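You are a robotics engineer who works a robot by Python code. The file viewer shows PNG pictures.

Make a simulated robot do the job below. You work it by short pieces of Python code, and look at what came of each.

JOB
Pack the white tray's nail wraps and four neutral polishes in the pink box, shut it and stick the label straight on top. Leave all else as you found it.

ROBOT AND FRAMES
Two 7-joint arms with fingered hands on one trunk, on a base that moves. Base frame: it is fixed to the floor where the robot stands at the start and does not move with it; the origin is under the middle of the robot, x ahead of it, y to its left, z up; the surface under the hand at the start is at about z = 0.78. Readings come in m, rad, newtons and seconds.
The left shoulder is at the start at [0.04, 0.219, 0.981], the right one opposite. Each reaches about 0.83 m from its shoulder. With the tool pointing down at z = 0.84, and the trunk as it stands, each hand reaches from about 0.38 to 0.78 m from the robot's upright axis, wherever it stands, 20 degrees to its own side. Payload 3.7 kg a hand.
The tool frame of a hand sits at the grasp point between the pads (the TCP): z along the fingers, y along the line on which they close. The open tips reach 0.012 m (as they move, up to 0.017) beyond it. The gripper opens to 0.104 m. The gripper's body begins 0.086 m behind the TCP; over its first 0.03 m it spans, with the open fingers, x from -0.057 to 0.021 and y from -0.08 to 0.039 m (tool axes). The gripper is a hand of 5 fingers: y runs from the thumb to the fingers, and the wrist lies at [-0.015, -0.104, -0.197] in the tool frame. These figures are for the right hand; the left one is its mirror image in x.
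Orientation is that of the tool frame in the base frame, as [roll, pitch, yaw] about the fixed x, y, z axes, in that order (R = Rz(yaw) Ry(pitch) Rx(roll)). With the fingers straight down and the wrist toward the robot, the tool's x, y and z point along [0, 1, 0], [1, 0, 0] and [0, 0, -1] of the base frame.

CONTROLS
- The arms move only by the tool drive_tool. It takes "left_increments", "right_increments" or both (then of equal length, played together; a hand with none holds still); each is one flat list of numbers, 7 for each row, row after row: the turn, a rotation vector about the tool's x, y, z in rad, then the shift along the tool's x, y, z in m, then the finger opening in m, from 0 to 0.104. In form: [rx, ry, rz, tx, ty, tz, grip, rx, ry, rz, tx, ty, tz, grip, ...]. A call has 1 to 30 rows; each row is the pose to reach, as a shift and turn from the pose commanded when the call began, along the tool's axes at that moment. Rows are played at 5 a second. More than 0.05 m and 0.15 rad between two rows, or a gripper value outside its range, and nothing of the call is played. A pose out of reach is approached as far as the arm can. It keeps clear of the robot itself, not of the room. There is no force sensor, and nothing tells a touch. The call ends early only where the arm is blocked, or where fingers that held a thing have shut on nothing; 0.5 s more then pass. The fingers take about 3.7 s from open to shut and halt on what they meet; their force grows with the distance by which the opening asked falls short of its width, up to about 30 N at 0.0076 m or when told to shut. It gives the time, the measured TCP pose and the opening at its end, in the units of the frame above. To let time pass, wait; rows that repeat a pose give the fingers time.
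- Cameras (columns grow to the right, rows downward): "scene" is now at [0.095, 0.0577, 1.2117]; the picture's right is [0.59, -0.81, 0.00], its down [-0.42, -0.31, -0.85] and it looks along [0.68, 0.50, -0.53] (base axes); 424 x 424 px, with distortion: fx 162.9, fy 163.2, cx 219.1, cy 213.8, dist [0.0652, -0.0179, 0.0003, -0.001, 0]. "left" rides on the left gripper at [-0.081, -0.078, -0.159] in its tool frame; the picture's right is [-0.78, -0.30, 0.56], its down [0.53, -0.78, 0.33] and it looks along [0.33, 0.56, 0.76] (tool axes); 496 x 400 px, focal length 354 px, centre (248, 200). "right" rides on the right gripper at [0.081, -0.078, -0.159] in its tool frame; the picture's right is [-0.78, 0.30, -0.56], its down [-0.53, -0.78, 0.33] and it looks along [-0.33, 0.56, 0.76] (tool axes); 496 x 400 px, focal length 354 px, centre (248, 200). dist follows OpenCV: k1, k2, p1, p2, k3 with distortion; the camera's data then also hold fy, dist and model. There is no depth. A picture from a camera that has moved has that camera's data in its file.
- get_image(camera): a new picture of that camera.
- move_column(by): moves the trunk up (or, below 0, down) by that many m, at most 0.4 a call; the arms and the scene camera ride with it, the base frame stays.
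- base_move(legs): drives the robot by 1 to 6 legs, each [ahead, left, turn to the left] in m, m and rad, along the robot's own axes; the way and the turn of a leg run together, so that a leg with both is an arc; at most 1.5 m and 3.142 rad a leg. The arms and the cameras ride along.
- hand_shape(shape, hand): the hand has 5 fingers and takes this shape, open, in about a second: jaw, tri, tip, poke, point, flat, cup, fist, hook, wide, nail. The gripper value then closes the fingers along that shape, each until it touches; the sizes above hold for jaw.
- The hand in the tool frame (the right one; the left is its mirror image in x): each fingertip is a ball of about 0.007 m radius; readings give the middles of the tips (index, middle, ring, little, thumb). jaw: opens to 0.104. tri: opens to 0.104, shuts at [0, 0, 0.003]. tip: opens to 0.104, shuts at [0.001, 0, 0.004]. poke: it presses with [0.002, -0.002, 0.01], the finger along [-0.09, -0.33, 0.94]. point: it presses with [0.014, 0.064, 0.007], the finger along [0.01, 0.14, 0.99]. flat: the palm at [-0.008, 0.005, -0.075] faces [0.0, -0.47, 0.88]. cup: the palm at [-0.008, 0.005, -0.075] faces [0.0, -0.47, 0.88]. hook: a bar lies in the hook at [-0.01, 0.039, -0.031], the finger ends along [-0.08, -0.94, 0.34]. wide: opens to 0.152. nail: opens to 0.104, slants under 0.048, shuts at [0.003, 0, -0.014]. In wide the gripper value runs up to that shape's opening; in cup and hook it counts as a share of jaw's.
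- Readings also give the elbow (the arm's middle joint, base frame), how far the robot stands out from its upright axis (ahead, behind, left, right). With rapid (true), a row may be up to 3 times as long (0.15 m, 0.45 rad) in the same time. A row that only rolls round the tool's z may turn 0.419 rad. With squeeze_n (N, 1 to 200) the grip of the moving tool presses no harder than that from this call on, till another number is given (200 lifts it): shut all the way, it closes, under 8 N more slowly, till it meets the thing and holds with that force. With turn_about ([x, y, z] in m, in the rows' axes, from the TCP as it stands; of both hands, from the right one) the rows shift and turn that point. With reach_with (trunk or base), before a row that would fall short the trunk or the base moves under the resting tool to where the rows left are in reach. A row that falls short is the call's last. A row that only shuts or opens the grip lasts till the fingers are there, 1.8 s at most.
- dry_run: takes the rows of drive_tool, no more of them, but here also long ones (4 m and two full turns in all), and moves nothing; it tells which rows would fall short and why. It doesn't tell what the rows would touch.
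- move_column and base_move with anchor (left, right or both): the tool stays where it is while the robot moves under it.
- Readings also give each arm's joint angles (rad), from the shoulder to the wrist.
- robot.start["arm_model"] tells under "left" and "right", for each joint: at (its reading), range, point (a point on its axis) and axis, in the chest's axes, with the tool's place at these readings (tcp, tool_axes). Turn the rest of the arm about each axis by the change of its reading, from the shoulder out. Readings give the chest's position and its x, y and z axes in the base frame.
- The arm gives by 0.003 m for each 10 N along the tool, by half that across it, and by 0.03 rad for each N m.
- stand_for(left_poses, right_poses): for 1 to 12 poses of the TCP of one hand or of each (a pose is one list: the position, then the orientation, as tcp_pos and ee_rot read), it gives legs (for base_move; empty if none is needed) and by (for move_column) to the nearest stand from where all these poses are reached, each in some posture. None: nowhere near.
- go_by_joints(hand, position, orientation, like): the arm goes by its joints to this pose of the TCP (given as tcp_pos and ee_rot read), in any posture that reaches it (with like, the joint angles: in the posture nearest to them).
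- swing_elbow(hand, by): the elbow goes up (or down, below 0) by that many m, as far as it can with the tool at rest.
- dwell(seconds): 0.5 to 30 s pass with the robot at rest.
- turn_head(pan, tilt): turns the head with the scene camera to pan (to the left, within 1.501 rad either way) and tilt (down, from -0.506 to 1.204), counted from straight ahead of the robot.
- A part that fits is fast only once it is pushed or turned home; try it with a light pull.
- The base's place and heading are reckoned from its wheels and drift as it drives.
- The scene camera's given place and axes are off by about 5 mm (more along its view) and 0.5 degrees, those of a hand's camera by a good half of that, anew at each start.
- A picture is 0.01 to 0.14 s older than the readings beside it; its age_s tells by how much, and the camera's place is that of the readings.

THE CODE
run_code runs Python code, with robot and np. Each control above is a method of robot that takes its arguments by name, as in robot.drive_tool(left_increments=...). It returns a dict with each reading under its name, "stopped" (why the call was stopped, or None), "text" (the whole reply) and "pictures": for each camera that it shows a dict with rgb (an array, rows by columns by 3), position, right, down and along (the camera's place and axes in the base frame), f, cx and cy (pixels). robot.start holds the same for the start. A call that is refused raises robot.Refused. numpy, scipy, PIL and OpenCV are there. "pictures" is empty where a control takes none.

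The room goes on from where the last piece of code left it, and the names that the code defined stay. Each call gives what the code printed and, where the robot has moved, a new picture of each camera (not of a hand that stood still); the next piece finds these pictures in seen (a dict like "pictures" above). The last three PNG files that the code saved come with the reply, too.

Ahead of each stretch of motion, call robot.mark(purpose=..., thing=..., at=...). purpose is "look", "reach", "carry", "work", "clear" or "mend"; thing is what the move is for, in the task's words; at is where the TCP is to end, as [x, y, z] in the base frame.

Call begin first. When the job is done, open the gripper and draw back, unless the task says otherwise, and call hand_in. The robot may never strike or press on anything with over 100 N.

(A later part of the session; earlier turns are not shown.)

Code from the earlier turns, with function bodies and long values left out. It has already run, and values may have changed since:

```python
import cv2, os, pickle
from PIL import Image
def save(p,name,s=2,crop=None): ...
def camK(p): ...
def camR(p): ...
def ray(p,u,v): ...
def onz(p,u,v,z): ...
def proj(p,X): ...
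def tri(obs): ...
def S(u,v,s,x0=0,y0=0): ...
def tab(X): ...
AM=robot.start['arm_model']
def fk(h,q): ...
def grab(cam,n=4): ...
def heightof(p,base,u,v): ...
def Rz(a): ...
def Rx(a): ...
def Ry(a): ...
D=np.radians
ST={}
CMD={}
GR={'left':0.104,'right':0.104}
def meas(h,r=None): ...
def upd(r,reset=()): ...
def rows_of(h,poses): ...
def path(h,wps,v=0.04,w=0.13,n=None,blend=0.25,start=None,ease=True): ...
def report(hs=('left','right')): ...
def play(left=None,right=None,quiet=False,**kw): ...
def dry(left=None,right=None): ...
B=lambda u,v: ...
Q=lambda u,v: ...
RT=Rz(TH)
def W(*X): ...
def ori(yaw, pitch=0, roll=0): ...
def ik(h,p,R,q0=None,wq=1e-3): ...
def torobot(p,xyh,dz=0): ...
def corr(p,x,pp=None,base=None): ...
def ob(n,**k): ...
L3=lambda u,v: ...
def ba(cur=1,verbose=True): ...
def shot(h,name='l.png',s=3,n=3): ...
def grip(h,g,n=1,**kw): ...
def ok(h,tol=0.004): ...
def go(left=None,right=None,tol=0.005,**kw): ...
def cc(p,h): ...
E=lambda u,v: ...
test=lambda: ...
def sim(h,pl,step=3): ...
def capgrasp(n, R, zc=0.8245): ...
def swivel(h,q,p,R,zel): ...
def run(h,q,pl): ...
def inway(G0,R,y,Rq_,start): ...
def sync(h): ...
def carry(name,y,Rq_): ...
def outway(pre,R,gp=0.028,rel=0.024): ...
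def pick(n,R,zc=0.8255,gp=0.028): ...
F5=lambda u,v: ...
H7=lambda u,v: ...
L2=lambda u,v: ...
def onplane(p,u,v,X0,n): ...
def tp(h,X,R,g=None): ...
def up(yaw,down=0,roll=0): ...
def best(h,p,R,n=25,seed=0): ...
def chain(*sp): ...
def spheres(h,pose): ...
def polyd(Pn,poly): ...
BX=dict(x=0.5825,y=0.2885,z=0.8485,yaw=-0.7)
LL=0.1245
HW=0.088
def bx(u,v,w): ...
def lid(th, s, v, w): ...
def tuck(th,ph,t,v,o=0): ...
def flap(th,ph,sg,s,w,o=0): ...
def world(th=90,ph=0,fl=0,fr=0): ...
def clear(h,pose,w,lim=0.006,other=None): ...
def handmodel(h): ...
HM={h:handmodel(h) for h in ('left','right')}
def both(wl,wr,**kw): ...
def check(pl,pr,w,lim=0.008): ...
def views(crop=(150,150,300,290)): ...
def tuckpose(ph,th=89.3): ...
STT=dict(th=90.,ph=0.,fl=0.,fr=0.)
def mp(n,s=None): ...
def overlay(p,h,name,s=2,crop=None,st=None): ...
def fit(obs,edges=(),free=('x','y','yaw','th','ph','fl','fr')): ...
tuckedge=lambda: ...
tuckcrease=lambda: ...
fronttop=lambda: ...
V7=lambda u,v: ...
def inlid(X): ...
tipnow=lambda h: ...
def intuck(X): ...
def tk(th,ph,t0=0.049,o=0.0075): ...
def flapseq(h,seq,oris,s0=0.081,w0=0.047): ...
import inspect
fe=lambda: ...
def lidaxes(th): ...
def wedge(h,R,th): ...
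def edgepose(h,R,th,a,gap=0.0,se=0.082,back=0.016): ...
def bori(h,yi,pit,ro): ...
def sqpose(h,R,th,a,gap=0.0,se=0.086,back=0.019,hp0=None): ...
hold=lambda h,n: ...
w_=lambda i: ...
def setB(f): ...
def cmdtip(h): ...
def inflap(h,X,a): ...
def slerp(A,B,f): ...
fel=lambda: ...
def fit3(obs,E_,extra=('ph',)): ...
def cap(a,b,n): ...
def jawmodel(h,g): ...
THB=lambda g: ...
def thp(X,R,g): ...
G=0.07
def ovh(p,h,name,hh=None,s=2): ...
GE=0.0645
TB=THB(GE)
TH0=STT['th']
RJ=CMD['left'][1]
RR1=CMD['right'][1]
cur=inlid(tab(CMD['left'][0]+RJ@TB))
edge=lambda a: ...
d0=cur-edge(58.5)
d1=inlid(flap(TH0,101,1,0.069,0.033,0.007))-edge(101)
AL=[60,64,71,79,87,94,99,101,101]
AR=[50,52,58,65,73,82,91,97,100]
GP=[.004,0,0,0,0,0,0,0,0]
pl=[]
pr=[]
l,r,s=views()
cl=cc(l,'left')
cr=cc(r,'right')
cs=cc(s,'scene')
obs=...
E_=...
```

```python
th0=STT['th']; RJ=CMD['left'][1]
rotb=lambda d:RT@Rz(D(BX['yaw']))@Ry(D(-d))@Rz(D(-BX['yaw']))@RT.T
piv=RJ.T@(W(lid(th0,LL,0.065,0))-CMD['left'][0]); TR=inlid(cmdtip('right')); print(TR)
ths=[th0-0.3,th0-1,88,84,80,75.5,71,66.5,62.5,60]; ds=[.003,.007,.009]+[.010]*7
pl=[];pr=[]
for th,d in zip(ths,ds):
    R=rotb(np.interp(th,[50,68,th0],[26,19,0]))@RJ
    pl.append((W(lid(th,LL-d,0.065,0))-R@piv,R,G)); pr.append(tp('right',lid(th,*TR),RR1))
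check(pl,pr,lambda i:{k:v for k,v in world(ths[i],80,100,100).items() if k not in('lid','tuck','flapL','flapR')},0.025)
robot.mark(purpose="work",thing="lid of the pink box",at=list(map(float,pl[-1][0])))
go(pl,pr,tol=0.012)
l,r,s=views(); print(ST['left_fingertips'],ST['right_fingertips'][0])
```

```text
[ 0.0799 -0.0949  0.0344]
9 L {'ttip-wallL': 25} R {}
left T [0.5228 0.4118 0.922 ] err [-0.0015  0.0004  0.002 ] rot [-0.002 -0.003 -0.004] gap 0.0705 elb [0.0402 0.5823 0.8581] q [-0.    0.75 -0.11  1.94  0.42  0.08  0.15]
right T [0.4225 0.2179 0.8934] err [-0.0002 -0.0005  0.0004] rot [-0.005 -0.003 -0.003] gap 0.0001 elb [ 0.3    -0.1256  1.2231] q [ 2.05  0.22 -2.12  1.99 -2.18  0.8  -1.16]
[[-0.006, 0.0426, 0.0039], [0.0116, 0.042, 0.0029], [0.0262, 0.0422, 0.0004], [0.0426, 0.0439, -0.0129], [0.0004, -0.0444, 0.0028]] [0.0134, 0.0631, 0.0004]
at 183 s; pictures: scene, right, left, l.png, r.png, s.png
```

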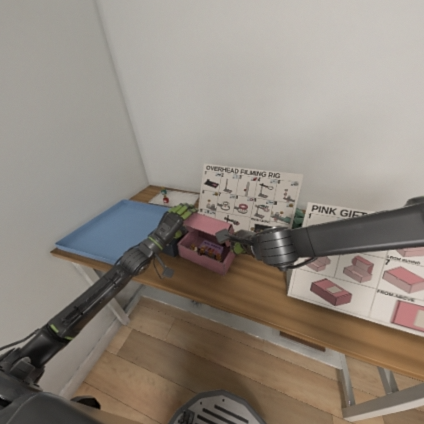

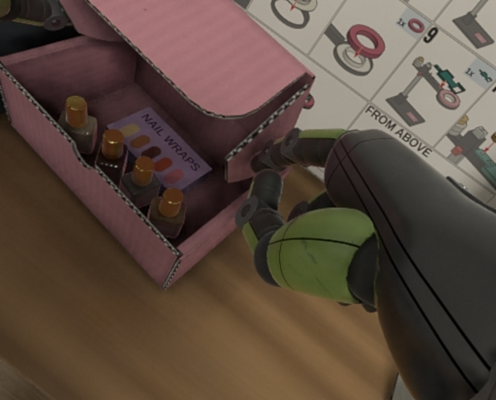

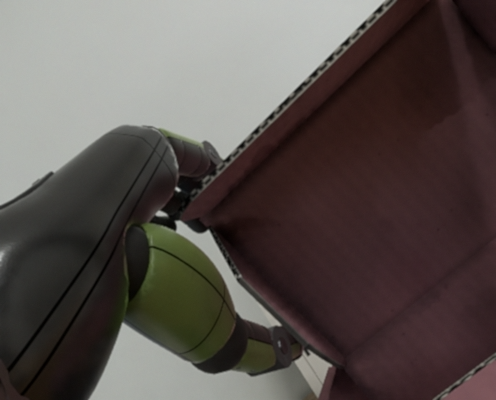

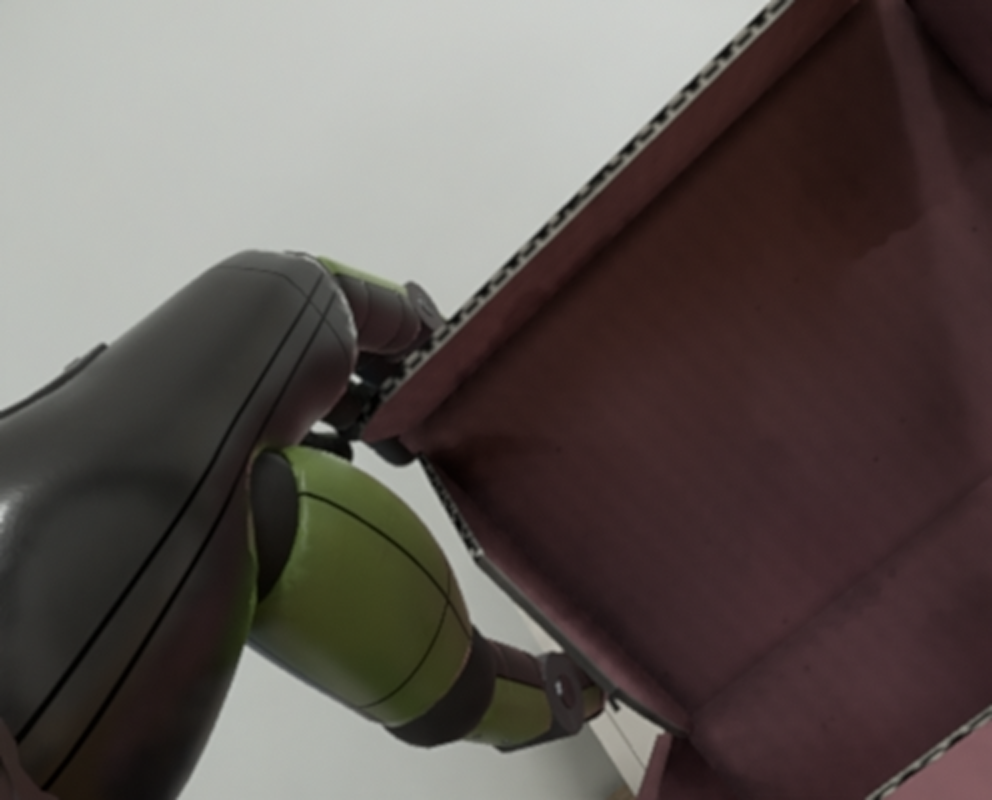

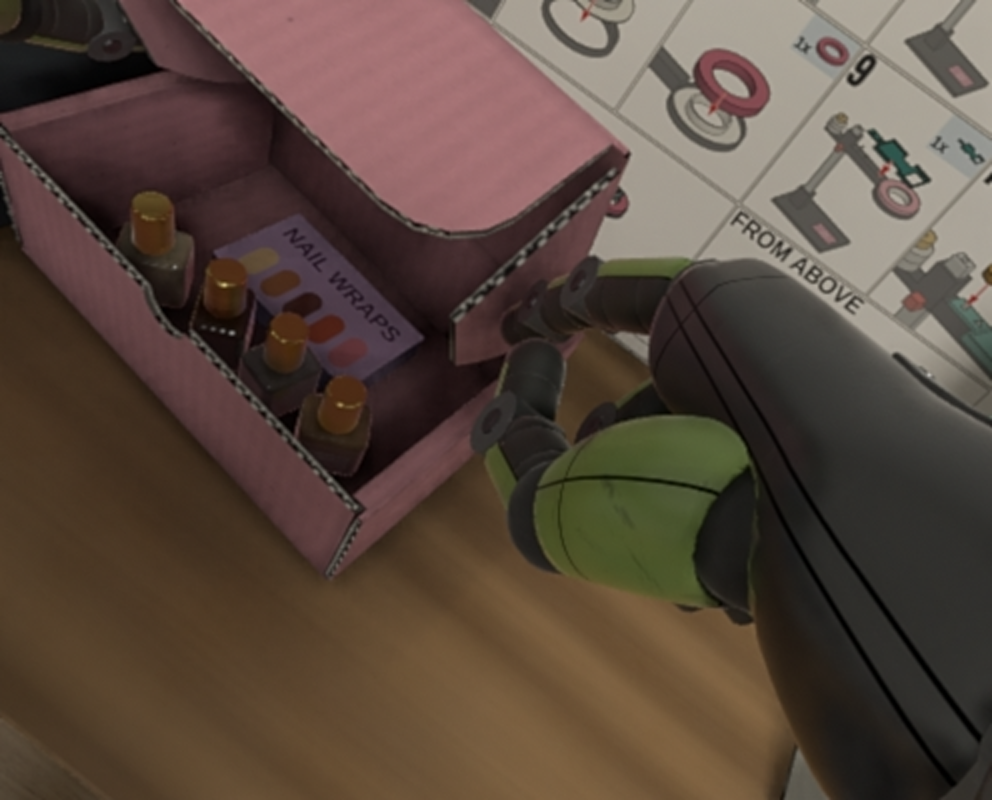

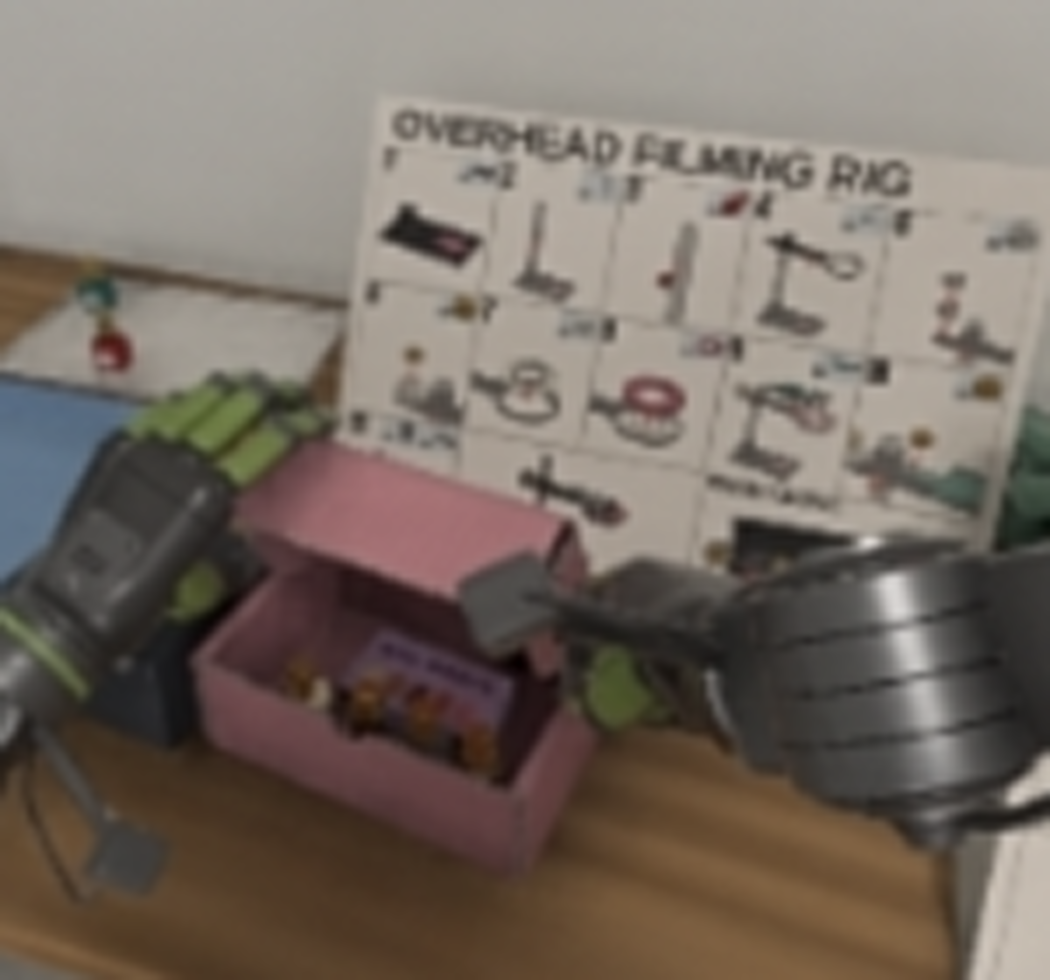

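```python
cl=cc(l,'left'); cr=cc(r,'right'); cs=cc(s,'scene'); STT.update(th=60)
obs=[(cl,'lidL',L2(400,437)),(cl,'flapL',L2(478,558)),
     (cr,'lidR',L2(629,155)),(cr,'flapR',L2(453,318)),(cr,'flapkR',L2(453,366)),(cr,'FtR',L2(360,514)),(cr,'FbR',L2(328,579)),(cr,'notchR',L2(184,334)),(cr,'notchL',L2(146,290)),(cr,'FbL',L2(22,250)),
     (cs,'FtL',V7(195,657)),(cs,'FbR',V7(520,880)),(cs,'FtR',V7(524,795)),(cs,'lidR',V7(574,520))]
E_=[(cr,tuckedge,L2(176,3)),(cr,tuckedge,L2(345,172)),(cl,tuckedge,L2(783,4)),(cl,tuckedge,L2(530,251)),(cr,fronttop,L2(3,132)),(cl,fronttop,L2(880,793)),(cl,fronttop,L2(988,714))]
fit(obs,E_)
for h in ('left','right'): print(clear(h,meas(h),world(**STT),0.03))
print(inlid(tipnow('right')),[inlid(tab(meas('left')[0]+meas('left')[1]@np.array(x))).round(4) for x in ST['left_fingertips']])
ovh(l,'left','l.png'); overlay(r,'right','r.png'); print(ST['chest position'])
for yi,pit,ro in [(60,0,0),(75,0,0),(45,-10,10),(40,-10,25),(30,-15,30),(60,-10,0),(60,10,10),(90,10,0)]:
    R=bori('right',yi,pit,ro); q=ST['right_joint angles']; print((yi,pit,ro))
    for th in (45,28,0):
        P=tp('right',lid(th,0.036,-0.055,-0.008),R); q,e,pts=ik('right',P[0],P[1],q)
        print('    ',th,{k:v for k,v in clear('right',P,world(th,80,90,90),0.015).items() if k!='tip-lid'},q.round(2),round(e,3))
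```

```text
{'x': 0.5652, 'y': 0.3275, 'yaw': -10.3648, 'th': 65.0494, 'ph': 77.6034, 'fl': 101.0121, 'fr': 97.233} res [-0.6  2.2  3.2  3.2 -0.2  2.6  0.3  0.4  1.  -2.2 -0.1  5.1 -1.5  1.7  1.2  0.3 -1.5 -0.8 -1.1 -0.3 -0.9  0.  -0.5 -0.  -0.5  0.5 -0.  -0.3 -1.8 -3.6  0.6
  0.6  1.9  0.1 -0.1]
{'index-lid': -8, 'index-tuck': -8, 'index-flapL': 20, 'mid-lid': -4, 'mid-tuck': -4, 'mid-flapL': 7, 'ring-lid': 2, 'ring-tuck': 5, 'ring-flapL': 8, 'little-lid': 16, 'little-tuck': 20, 'little-flapL': 21, 'ttip-flapL': -3, 'ttip-wallL': 27, 'ttip-disp': 29, 'thumb-tuck': 29, 'thumb-flapL': -2, 'thumb-wallL': 28, 'thumb-disp': 30, 'palm-tuck': 11}
{'tip-flapR': 4, 'index-lid': 30, 'index-tuck': 24, 'index-flapR': 7, 'thumb-tuck': 27, 'thumb-flapR': 21}
[ 0.0759 -0.0959  0.0404] [array([ 0.117 ,  0.0595, -0.0104]), array([ 0.1195,  0.0768, -0.0128]), array([ 0.1232,  0.0911, -0.0141]), array([ 0.1359,  0.1073, -0.0091]), array([0.0585, 0.0857, 0.0488])]
[-0.0524, 0.1382, 1.0899]
(60, 0, 0)
     45 {'index-lid': 5, 'thumb-lid': 2, 'thumb-flapR': 2} [ 1.79  0.22 -1.92  1.49 -1.63  0.7  -2.64] 0.0
     28 {'index-lid': 7, 'thumb-lid': 12, 'thumb-flapR': 12} [ 1.79  0.22 -1.94  1.52 -1.67  0.69 -2.59] 0.0
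     0 {'index-lid': 9} [ 1.77  0.22 -1.96  1.55 -1.74  0.67 -2.52] 0.0
(75, 0, 0)
     45 {'index-lid': 6, 'thumb-lid': 9, 'thumb-flapR': 9} [ 2.08  0.04 -2.52  1.45 -2.81 -0.25 -1.28] 0.031
     28 {'index-lid': 7} [ 2.08  0.04 -2.52  1.47 -2.81 -0.22 -1.28] 0.028
     0 {'index-lid': 9} [ 2.05  0.03 -2.52  1.49 -2.81 -0.18 -1.29] 0.026
(45, -10, 10)
     45 {'index-lid': 6, 'thumb-lid': 3, 'thumb-flapR': 3} [ 1.74  0.17 -1.8   1.38 -1.53  0.93 -2.44] 0.0
     28 {'index-lid': 8} [ 1.74  0.17 -1.82  1.41 -1.55  0.92 -2.4 ] 0.0
     0 {'index-lid': 9} [ 1.72  0.17 -1.84  1.45 -1.59  0.89 -2.35] 0.0
(40, -10, 25)
     45 {'index-lid': 7, 'thumb-lid': 4, 'thumb-flapR': 4} [ 1.64  0.27 -1.73  1.41 -1.48  0.83 -2.35] 0.0
     28 {'index-lid': 8} [ 1.63  0.27 -1.74  1.45 -1.51  0.81 -2.31] 0.0
     0 {'index-lid': 8} [ 1.62  0.28 -1.77  1.48 -1.55  0.78 -2.27] 0.0
(30, -15, 30)
     45 {'index-lid': 7, 'thumb-lid': 3, 'thumb-flapR': 3} [ 1.66  0.26 -1.76  1.45 -1.49  0.82 -2.07] 0.0
     28 {'index-lid': 8} [ 1.66  0.27 -1.77  1.48 -1.52  0.8  -2.03] 0.0
     0 {'index-lid': 8} [ 1.64  0.27 -1.8   1.51 -1.57  0.77 -1.98] 0.0
(60, -10, 0)
     45 {'index-lid': 6, 'thumb-lid': 8, 'thumb-flapR': 8} [ 1.73  0.13 -1.77  1.3  -1.52  0.99 -2.82] 0.0
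     28 {'index-lid': 8} [ 1.73  0.14 -1.79  1.34 -1.54  0.98 -2.78] 0.0
     0 {'index-lid': 9} [ 1.71  0.14 -1.81  1.37 -1.58  0.95 -2.74] 0.0
(60, 10, 10)
     45 {'index-lid': 5, 'thumb-lid': 0, 'thumb-flapR': 0} [ 2.05  0.07 -2.5   1.53 -2.48 -0.09 -1.37] 0.0
     28 {'index-lid': 7, 'thumb-lid': 8, 'thumb-flapR': 8} [ 2.03  0.09 -2.47  1.56 -2.49 -0.05 -1.39] 0.0
     0 {'index-lid': 8} [ 1.98  0.12 -2.43  1.59 -2.52  0.01 -1.41] 0.0
(90, 10, 0)
     45 {'index-lid': 6, 'thumb-lid': 10, 'thumb-flapR': 10, 'palm-sheet2': -1} [ 1.94  0.03 -2.52  1.16 -2.81 -0.59 -1.51] 0.0
     28 {'index-lid': 7, 'palm-sheet2': 3} [ 1.94  0.04 -2.51  1.2  -2.81 -0.55 -1.52] 0.0
     0 {'index-lid': 8, 'palm-sheet2': 3} [ 1.92  0.05 -2.5   1.23 -2.81 -0.5  -1.55] 0.0
at 183 s; pictures: l.png, r.png
```

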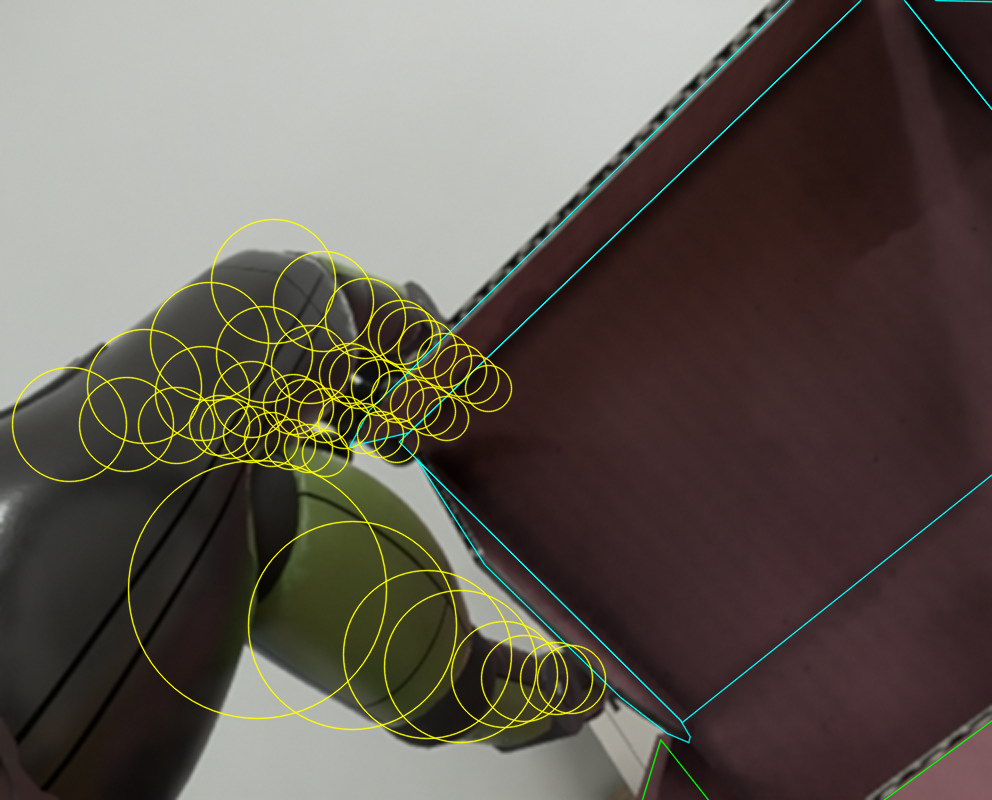

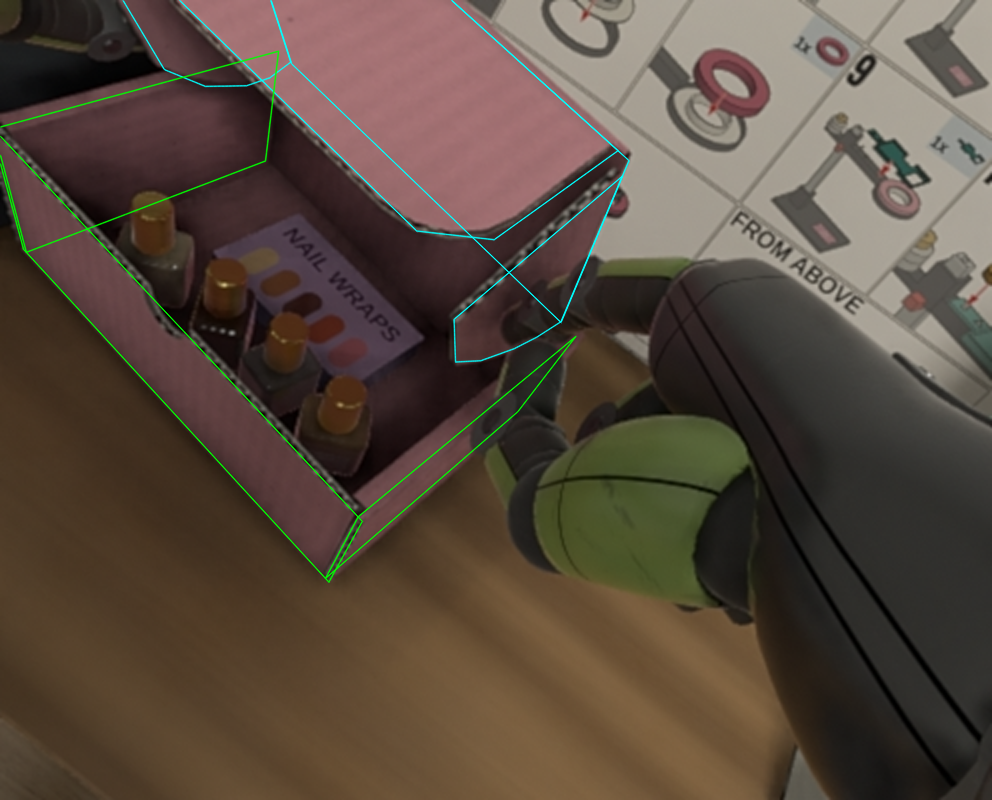

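```python
th0=STT['th']; STT['ph']=79; RJ=CMD['left'][1]
piv=RJ.T@(W(lid(th0,LL,0.065,0))-CMD['left'][0]); TR=inlid(cmdtip('right')); print(TR,piv)
ths=[63.5,60.5,57,53.5,50,46.5,43.5,41,39,37.5,37,37]
def leftpose(th):
    g=np.interp(th,[38,60],[0.042,G]); R=rotb(np.interp(th,[37,52,60,th0],[-6,0,2,0]))@RJ
    return (W(lid(th,LL,0.065+np.interp(th,[46,55],[0.007,0]),0))-R@(piv-[0,(G-g)*0.43,0]),R,g)
pl=[leftpose(th) for th in ths]
RT1=bori('right',50,-10,14)
pr=[tp('right',lid(th,*TR),RR1) for th in ths[:3]]
wr=[tp('right',lid(51,TR[0],-0.106,TR[2]-0.003),slerp(RR1,RT1,0.1)),tp('right',lid(40,0.05,-0.118,-0.022),slerp(RR1,RT1,0.7)),tp('right',lid(37,0.042,-0.055,-0.022),RT1)]
pr+=path('right',wr,n=9,start=pr[-1])
for i,th in enumerate(ths):
    HM['left']=jawmodel('left',pl[i][2]); a=np.interp(th,[46,55],[89,100]); w_=world(th,79,a,a)
    print(th,{k:v for k,v in clear('left',pl[i],w_,0.02).items() if k.split('-')[0] in('ttip','thumb','palm','cam')},clear('right',pr[i],w_,0.012,pl[i]))
dry(pl,pr)
```

```text
[ 0.0759 -0.0945  0.0398] [-0.0014  0.0407 -0.0113]
63.5 {'ttip-flapL': -4, 'thumb-flapL': -3, 'palm-tuck': 10} {'tip-flapR': 5, 'index-flapR': 8, 'hands tip/index': 152}
60.5 {'ttip-flapL': -4, 'thumb-flapL': -3, 'palm-tuck': 12} {'tip-flapR': 5, 'index-flapR': 8, 'hands tip/index': 152}
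57 {'ttip-flapL': -4, 'ttip-wallL': 20, 'thumb-flapL': -3, 'palm-tuck': 16} {'tip-flapR': 5, 'index-flapR': 8, 'hands tip/index': 152}
53.5 {'ttip-flapL': -5, 'ttip-wallL': 20, 'thumb-tuck': 18, 'thumb-flapL': -5} {'tip-flapR': 10, 'hands tip/index': 158}
50 {'ttip-flapL': -8, 'ttip-wallL': 18, 'thumb-tuck': 15, 'thumb-flapL': -7, 'thumb-wallL': 20} {'hands tip/index': 165}
46.5 {'ttip-flapL': -9, 'ttip-wallL': 17, 'thumb-tuck': 13, 'thumb-flapL': -9, 'thumb-wallL': 18} {'hands tip/index': 168}
43.5 {'ttip-flapL': -8, 'ttip-wallL': 16, 'ttip-disp': 20, 'thumb-tuck': 9, 'thumb-flapL': -8, 'thumb-front': 19, 'thumb-wallL': 17} {'hands tip/index': 172}
41 {'ttip-flapL': -7, 'ttip-wallL': 15, 'ttip-disp': 20, 'thumb-tuck': 7, 'thumb-flapL': -5, 'thumb-front': 17, 'thumb-wallL': 16} {'hands tip/index': 175}
39 {'ttip-flapL': -7, 'ttip-front': 19, 'ttip-wallL': 14, 'ttip-disp': 20, 'thumb-tuck': 5, 'thumb-flapL': -2, 'thumb-front': 15, 'thumb-wallL': 15} {'hands tip/index': 168}
37.5 {'ttip-flapL': -6, 'ttip-front': 17, 'ttip-wallL': 13, 'ttip-disp': 19, 'thumb-tuck': 4, 'thumb-flapL': 0, 'thumb-front': 14, 'thumb-wallL': 14, 'thumb-disp': 20} {'hands tip/index': 150}
37 {'ttip-flapL': -6, 'ttip-front': 15, 'ttip-wallL': 12, 'ttip-disp': 19, 'thumb-tuck': 4, 'thumb-flapL': 0, 'thumb-front': 13, 'thumb-wallL': 14, 'thumb-disp': 19} {'hands tip/index': 134}
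37 {'ttip-flapL': -6, 'ttip-front': 15, 'ttip-wallL': 12, 'ttip-disp': 19, 'thumb-tuck': 4, 'thumb-flapL': 0, 'thumb-front': 13, 'thumb-wallL': 14, 'thumb-disp': 19} {'hands tip/index': 127}
every row is in reach
left fingertips at the last pose, as now bent (base frame): [[0.394, 0.506, 0.928], [0.395, 0.523, 0.93], [0.393, 0.538, 0.935], [0.384, 0.553, 0.945], [0.355, 0.53, 0.854]]
right fingertips at the last pose, as now bent (base frame): [[0.459, 0.389, 0.891], [0.452, 0.319, 0.952], [0.463, 0.307, 0.954], [0.473, 0.3, 0.955], [0.445, 0.365, 0.923]]
at 183 s; pictures: scene
```

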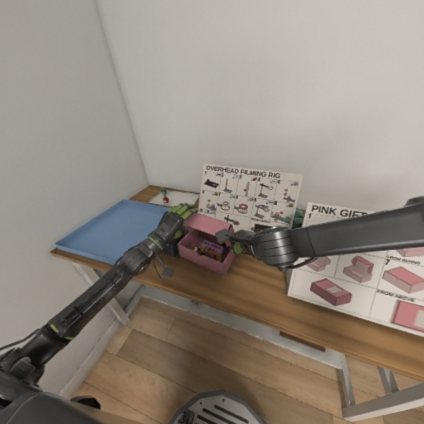

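```python
from scipy.optimize import brentq
rotu=lambda d:RT@Rz(D(BX['yaw']))@Rx(D(d))@Rz(D(-BX['yaw']))@RT.T
def leftpose(th):
    g=np.interp(th,[38,60],[0.044,G]); R0=rotb(np.interp(th,[37,52,60,th0],[-4,1,2,0]))@RJ
    def P(d):
        R=rotu(d)@R0; return (W(lid(th,LL,0.065+np.interp(th,[46,55],[0.005,0]),0))-R@(piv-[0,(G-g)*0.43,0]),R,g)
    vt=np.interp(th,[46,55],[0.097,0.0855])
    d=brentq(lambda d:inlid(tab(P(d)[0]+P(d)[1]@THB(g)))[1]-vt,-30,30); return P(d)
pl=[leftpose(th) for th in ths]
for i,th in enumerate(ths):
    HM['left']=jawmodel('left',pl[i][2]); a=np.interp(th,[46,55],[89,100]); w_=world(th,79,a,a)
    if i%2: print(th,{k:v for k,v in clear('left',pl[i],w_,0.02).items() if k.split('-')[0] in('ttip','thumb','palm','cam')})
mn=min(v for k,v in clear('left',pl[-1],w_,0.2).items() if k.split('-')[1] in('table','disp','front','wallL')); print(mn)
assert mn>=9
robot.mark(purpose="work",thing="lid of the pink box",at=list(map(float,pl[-1][0])))
go(pl,pr,tol=0.012)
l,r,s=views(); print(ST['left_fingertips'],ST['right_fingertips'][0])
```

```text
60.5 {'ttip-flapL': -3, 'thumb-flapL': -2, 'palm-tuck': 12}
53.5 {'ttip-flapL': -2, 'ttip-wallL': 19, 'thumb-tuck': 19, 'thumb-flapL': -2, 'thumb-wallL': 20}
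46.5 {'ttip-flapL': -1, 'ttip-wallL': 17, 'ttip-disp': 15, 'thumb-tuck': 16, 'thumb-flapL': -2, 'thumb-wallL': 19, 'thumb-disp': 17}
41 {'ttip-flapL': -1, 'ttip-wallL': 15, 'ttip-disp': 13, 'thumb-tuck': 11, 'thumb-flapL': -1, 'thumb-front': 19, 'thumb-wallL': 17, 'thumb-disp': 15}
37.5 {'ttip-flapL': -1, 'ttip-front': 19, 'ttip-wallL': 13, 'ttip-disp': 12, 'thumb-tuck': 8, 'thumb-flapL': 2, 'thumb-front': 16, 'thumb-wallL': 14, 'thumb-disp': 13}
37 {'ttip-flapL': -1, 'ttip-front': 18, 'ttip-wallL': 12, 'ttip-disp': 11, 'thumb-tuck': 8, 'thumb-flapL': 3, 'thumb-front': 15, 'thumb-wallL': 14, 'thumb-disp': 12}
11
left T [0.4801 0.4288 0.8957] err [-0.0012  0.0003  0.001 ] rot [-0.001 -0.003  0.001] gap 0.0315 elb [-0.0067  0.6052  0.8838] q [-0.22  0.86 -0.    2.05  0.35  0.07  0.08]
right T [0.4952 0.2265 0.899 ] err [0.0002 0.0005 0.0004] rot [-0.001  0.006  0.002] gap 0.0001 elb [ 0.3236 -0.1113  1.1656] q [ 1.84  0.17 -1.95  1.33 -1.2   0.81 -2.68]
[[-0.0055, 0.0254, 0.0037], [0.0112, 0.0235, 0.0043], [0.0277, 0.0199, -0.0004], [0.0427, 0.0219, -0.0123], [0.0001, -0.0181, 0.0023]] [0.0138, 0.0617, 0.0005]
at 186 s; pictures: scene, right, left, l.png, r.png, s.png
```

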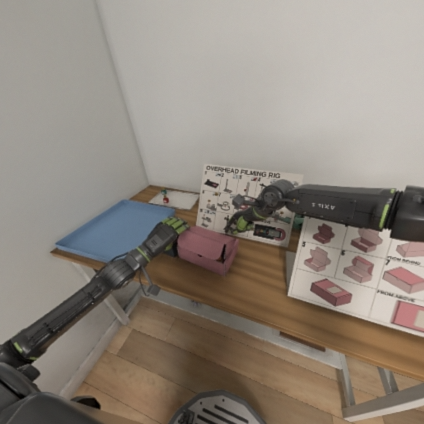

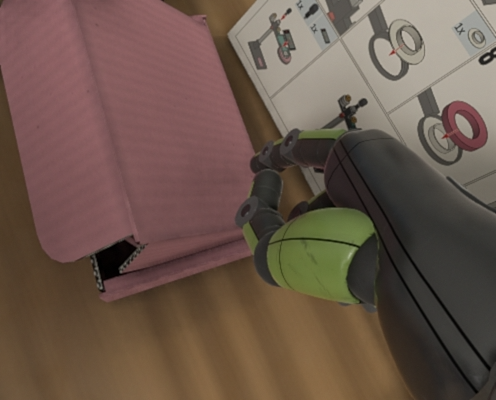

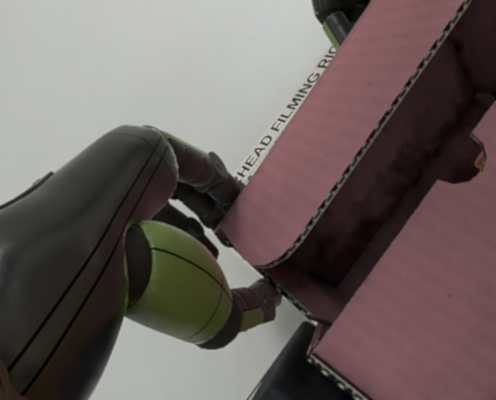

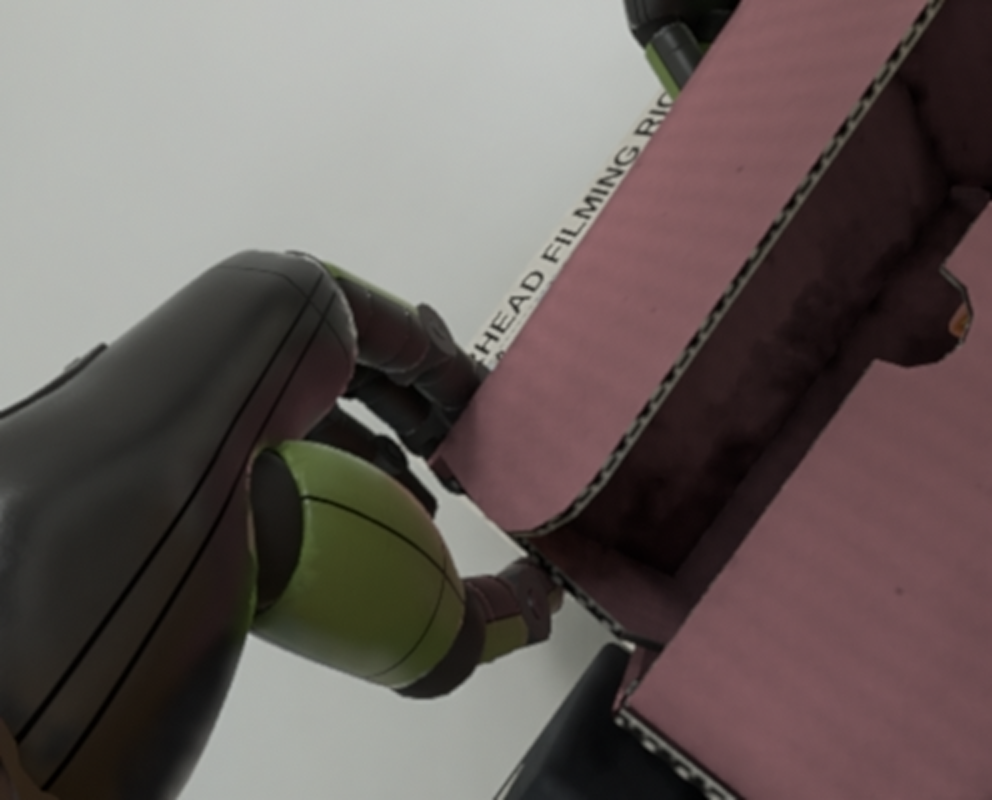

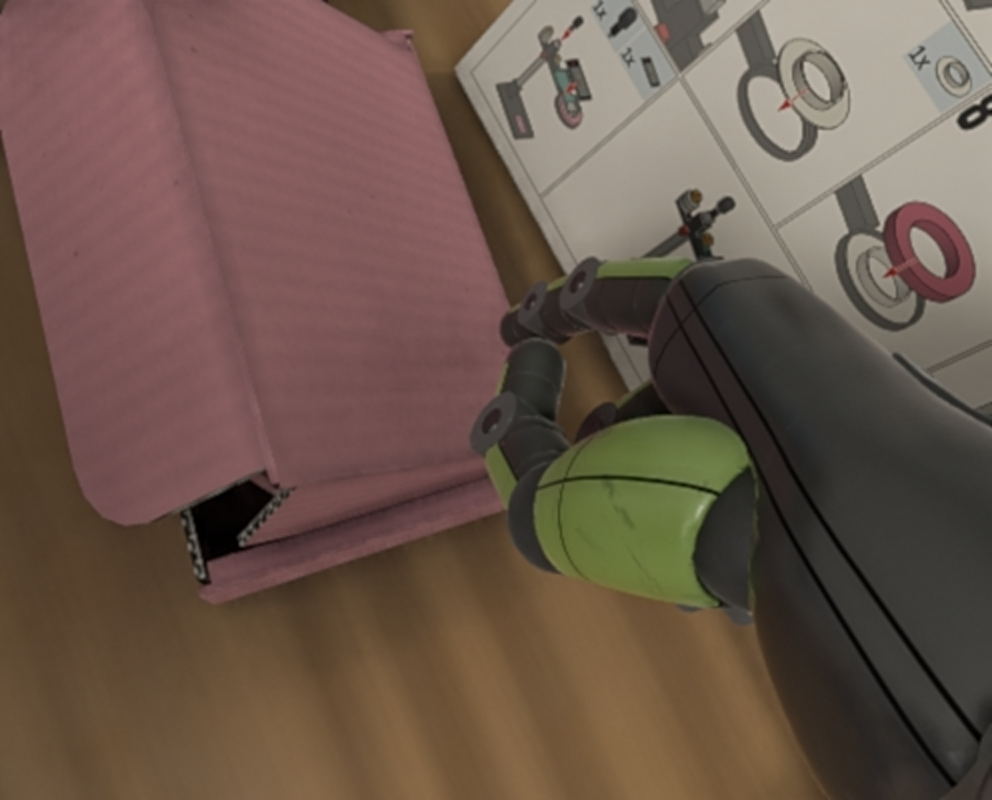

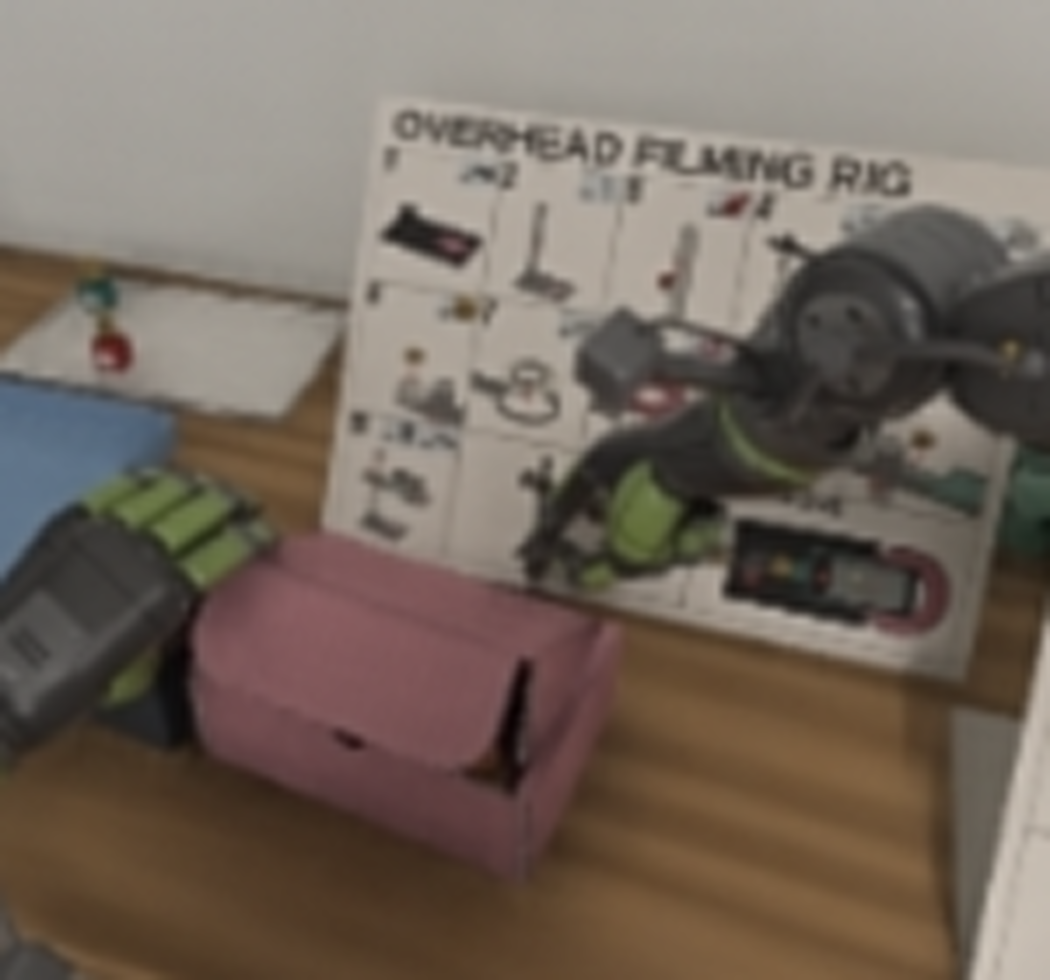

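```python
cl=cc(l,'left'); cr=cc(r,'right'); cs=cc(s,'scene'); STT.update(th=35,fl=90,fr=90)
obs=[(cl,'lidL',L2(428,462)),(cl,'flapL',L2(622,638)),(cl,'FtL',L2(616,716)),(cl,'notchL',L2(873,360)),(cl,'notchR',L2(943,266)),
     (cr,'lidR',L2(277,487)),(cr,'flapR',L2(241,543)),(cr,'FtR',L2(203,594)),(cr,'BtL',L2(411,31)),
     (cs,'FbR',V7(520,882)),(cs,'FtR',V7(522,797)),(cs,'BtR',V7(622,622))]
E_=[(cr,tuckedge,L2(3,150)),(cr,tuckedge,L2(66,440)),(cl,tuckedge,L2(933,4)),(cl,tuckedge,L2(690,350)),(cl,tuckcrease,L2(742,3)),(cl,tuckcrease,L2(520,335)),(cl,fronttop,L2(990,203))]
fit(obs,E_)
HM['left']=jawmodel('left',0.032)
for h in ('left','right'): print(clear(h,meas(h),world(**STT),0.03))
print(inlid(tipnow('right')),[inlid(tab(meas('left')[0]+meas('left')[1]@np.array(x))).round(4) for x in ST['left_fingertips']])
overlay(l,'left','l.png'); overlay(r,'right','r.png'); overlay(s,'scene','s.png',7,(150,150,300,290))
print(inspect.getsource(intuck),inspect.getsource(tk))
```

```text
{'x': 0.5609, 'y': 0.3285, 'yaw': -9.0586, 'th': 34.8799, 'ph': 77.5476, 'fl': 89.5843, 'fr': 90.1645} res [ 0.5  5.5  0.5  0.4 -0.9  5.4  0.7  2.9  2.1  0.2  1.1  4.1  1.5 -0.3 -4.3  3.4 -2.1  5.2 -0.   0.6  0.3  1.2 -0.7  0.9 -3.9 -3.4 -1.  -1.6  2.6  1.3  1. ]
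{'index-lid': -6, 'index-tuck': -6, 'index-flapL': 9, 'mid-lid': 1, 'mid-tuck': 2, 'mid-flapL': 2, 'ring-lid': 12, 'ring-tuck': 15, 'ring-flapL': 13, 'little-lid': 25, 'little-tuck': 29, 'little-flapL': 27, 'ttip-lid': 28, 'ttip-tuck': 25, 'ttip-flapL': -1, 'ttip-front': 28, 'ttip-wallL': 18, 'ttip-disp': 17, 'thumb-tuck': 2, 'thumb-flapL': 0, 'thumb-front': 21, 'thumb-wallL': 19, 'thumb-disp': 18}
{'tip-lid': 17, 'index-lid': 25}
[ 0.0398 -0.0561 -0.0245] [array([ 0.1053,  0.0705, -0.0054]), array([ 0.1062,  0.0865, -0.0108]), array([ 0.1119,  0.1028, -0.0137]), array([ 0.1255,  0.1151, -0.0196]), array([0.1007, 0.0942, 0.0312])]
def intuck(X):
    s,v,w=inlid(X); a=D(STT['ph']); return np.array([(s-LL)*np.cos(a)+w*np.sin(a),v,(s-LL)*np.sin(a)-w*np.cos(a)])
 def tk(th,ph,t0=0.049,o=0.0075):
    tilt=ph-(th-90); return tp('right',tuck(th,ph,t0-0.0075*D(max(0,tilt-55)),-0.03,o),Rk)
at 186 s; pictures: l.png, r.png, s.png
```

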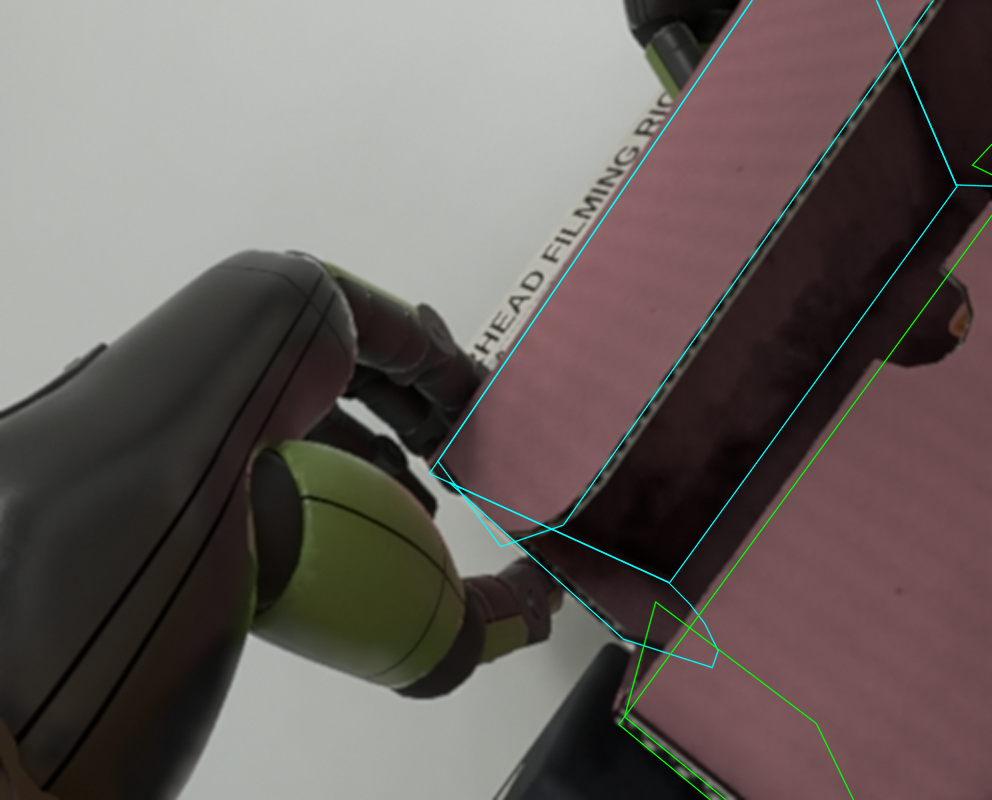

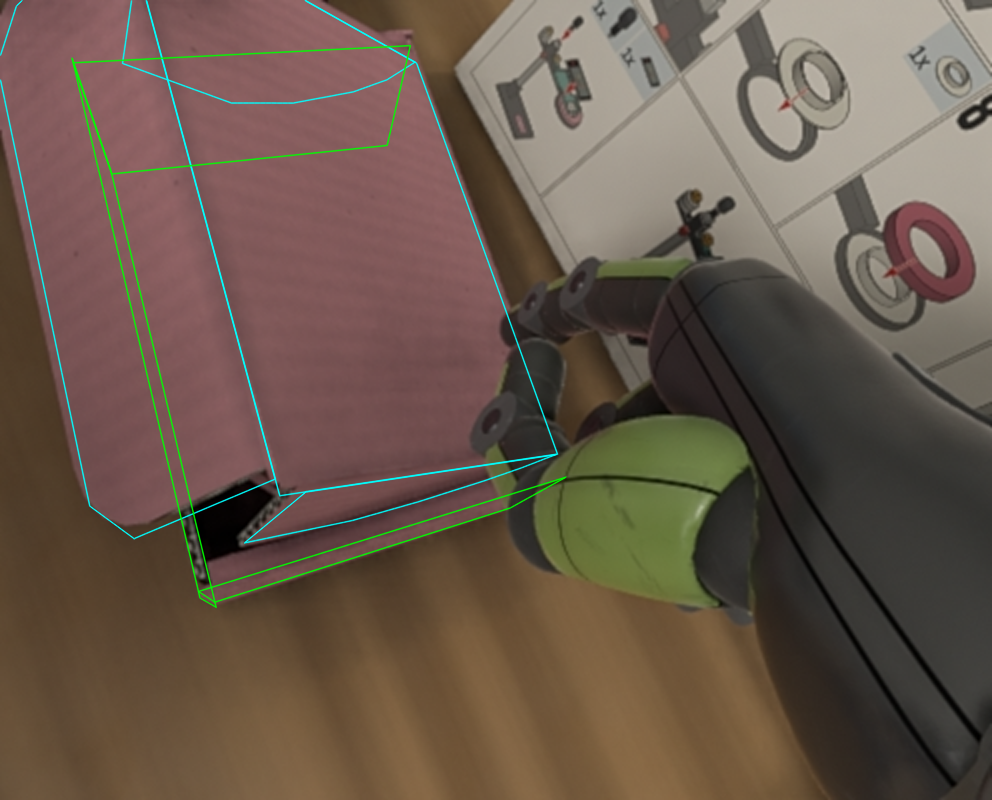

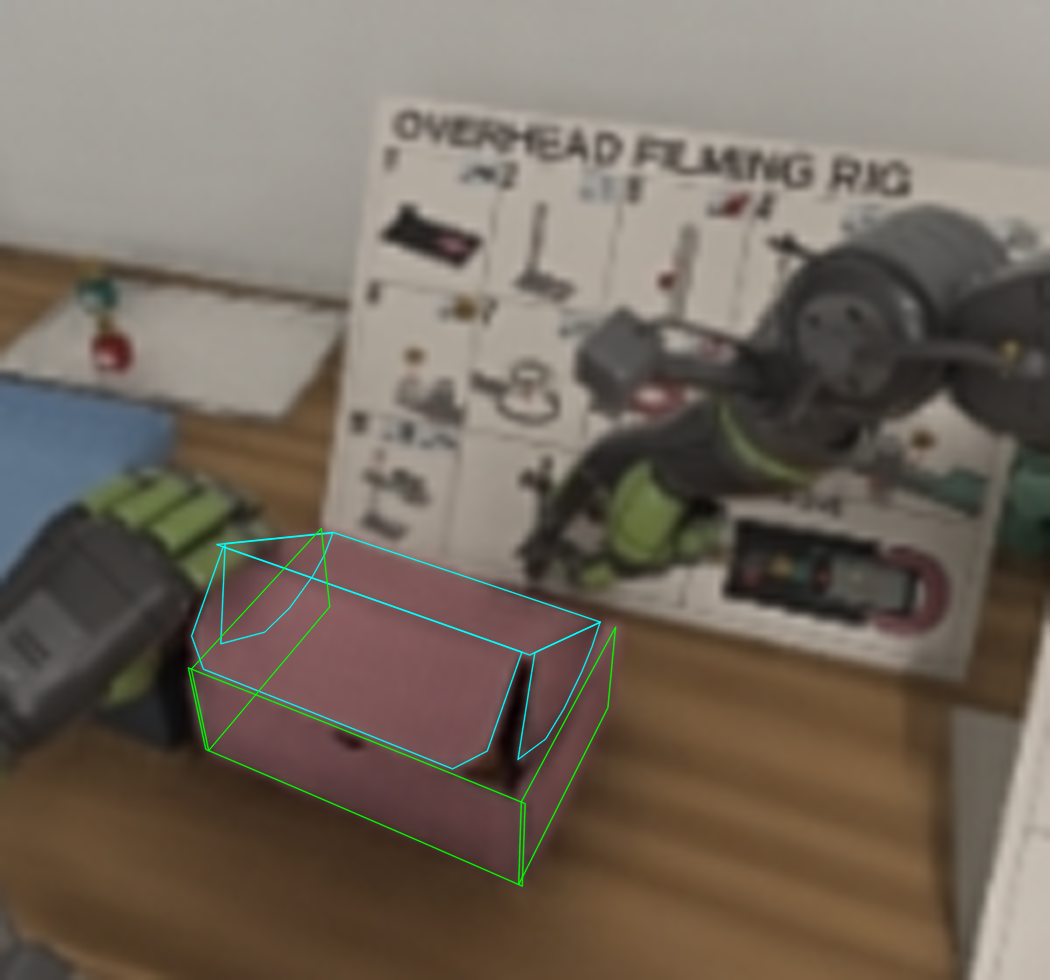

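```python
print(np.round(AM['right']['range'],2).tolist())
RT1=CMD['right'][1]; RT2=bori('right',44,-8,12); SR=0.038; VR=-0.025
rp=lambda th,o=0.008:tp('right',lid(th,SR,VR,-o),RT2)
pr=path('right',[rp(35,0.012),rp(31)],n=5,blend=0.2)
G2=0.056; RK=bori('left',16,50,-4); GN=GR['left']; p0,R0=CMD['left']
ub=W(bx(1,0,0))-W(bx(0,0,0)); vb=W(bx(0,1,0))-W(bx(0,0,0)); Z=np.array([0,0,1.])
tkp=lambda th,ph,t=0.041,o=0.009:thp(tuck(th,ph,t,0.0,o),RK,G2)
wl=[(p0+0.014*Z+0.004*vb-0.004*ub,R0,0.05),(p0+0.024*Z-0.062*ub+0.004*vb,slerp(R0,RK,0.7),G2),tkp(33,78,o=0.026),tkp(33,78,o=0.016)]
pl=hold('left',5)+path('left',wl,n=10,blend=0.2)
pr+= [pr[-1]]*10
for i in range(len(pl)):
    HM['left']=jawmodel('left',pl[i][2]-0.004); w_=world(34,78,89,89)
    if i>3: print(i,clear('left',pl[i],w_,0.012),clear('right',pr[i],w_,0.012,pl[i]))
dry(pl,pr); sim('left',pl,5); sim('right',pr[:5],4)
```

```text
[[-1.15, 2.97], [-0.4, 2.57], [-2.57, 2.57], [0.03, 2.51], [-2.86, 2.86], [-2.01, 2.01], [-3.0, 3.0]]
4 {'index-lid': -2, 'index-tuck': -2, 'mid-lid': 6, 'mid-tuck': 6, 'mid-flapL': 7, 'ttip-flapL': 0, 'thumb-tuck': 3, 'thumb-flapL': 1} {'tip-lid': -2, 'index-lid': 5, 'thumb-lid': 8, 'hands index/index': 100}
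5 {'index-lid': 6, 'index-tuck': 6, 'ttip-flapL': 4, 'thumb-tuck': 7, 'thumb-flapL': 6} {'tip-lid': -2, 'index-lid': 5, 'thumb-lid': 8, 'hands index/index': 105}
6 {'index-lid': 9, 'index-tuck': 9, 'ttip-flapL': 10, 'thumb-tuck': 10} {'tip-lid': -2, 'index-lid': 5, 'thumb-lid': 8, 'hands thumb/index': 112}
7 {'index-lid': 10, 'index-tuck': 10, 'ttip-tuck': 9, 'thumb-tuck': 11} {'tip-lid': -2, 'index-lid': 5, 'thumb-lid': 8, 'hands thumb/index': 120}
8 {} {'tip-lid': -2, 'index-lid': 5, 'thumb-lid': 8, 'hands thumb/index': 128}
9 {} {'tip-lid': -2, 'index-lid': 5, 'thumb-lid': 8, 'hands thumb/index': 127}
10 {} {'tip-lid': -2, 'index-lid': 5, 'thumb-lid': 8, 'hands thumb/index': 114}
11 {} {'tip-lid': -2, 'index-lid': 5, 'thumb-lid': 8, 'hands thumb/index': 94}
12 {} {'tip-lid': -2, 'index-lid': 5, 'thumb-lid': 8, 'hands thumb/index': 74}
13 {} {'tip-lid': -2, 'index-lid': 5, 'thumb-lid': 8, 'hands thumb/index': 60}
14 {'ttip-tuck': 6} {'tip-lid': -2, 'index-lid': 5, 'thumb-lid': 8, 'hands thumb/index': 54}
every row is in reach
left fingertips at the last pose, as now bent (base frame): [[0.367, 0.422, 0.945], [0.369, 0.439, 0.944], [0.366, 0.457, 0.944], [0.36, 0.472, 0.954], [0.339, 0.434, 0.913]]
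right fingertips at the last pose, as now bent (base frame): [[0.445, 0.418, 0.875], [0.43, 0.349, 0.934], [0.44, 0.336, 0.938], [0.45, 0.328, 0.939], [0.428, 0.395, 0.906]]
[0.481 0.428 0.895] [-0.22  0.86 -0.01  2.05  0.35  0.08  0.07] 0.0 elb [-0.004  0.605  0.886] wr [0.275 0.515 0.898] cam [0.289 0.415 0.865]
[0.479 0.431 0.903] [-0.24  0.88  0.02  2.07  0.36  0.07  0.09] 0.0 elb [-0.006  0.609  0.891] wr [0.273 0.518 0.907] cam [0.287 0.417 0.874]
[0.424 0.413 0.923] [-0.45  0.92  0.25  2.33  0.54 -0.22  0.29] 0.0 elb [-0.042  0.621  0.915] wr [0.223 0.504 0.962] cam [0.231 0.399 0.947]
[0.437 0.342 0.927] [-0.13  0.73 -0.02  2.41  0.41 -0.56  0.33] 0.0 elb [0.011 0.575 0.854] wr [0.24  0.436 0.974] cam [0.247 0.33  0.966]
[0.494 0.231 0.897] [ 1.85  0.15 -1.96  1.34 -1.23  0.78 -2.63] 0.0 elb [ 0.327 -0.104  1.169] wr [0.477 0.138 1.1  ] cam [0.431 0.233 1.081]
[0.484 0.261 0.88 ] [ 1.88  0.06 -2.05  1.38 -1.34  0.69 -2.4 ] 0.0 elb [ 0.326 -0.076  1.179] wr [0.453 0.171 1.083] cam [0.414 0.268 1.062]
at 186 s; pictures: scene
```

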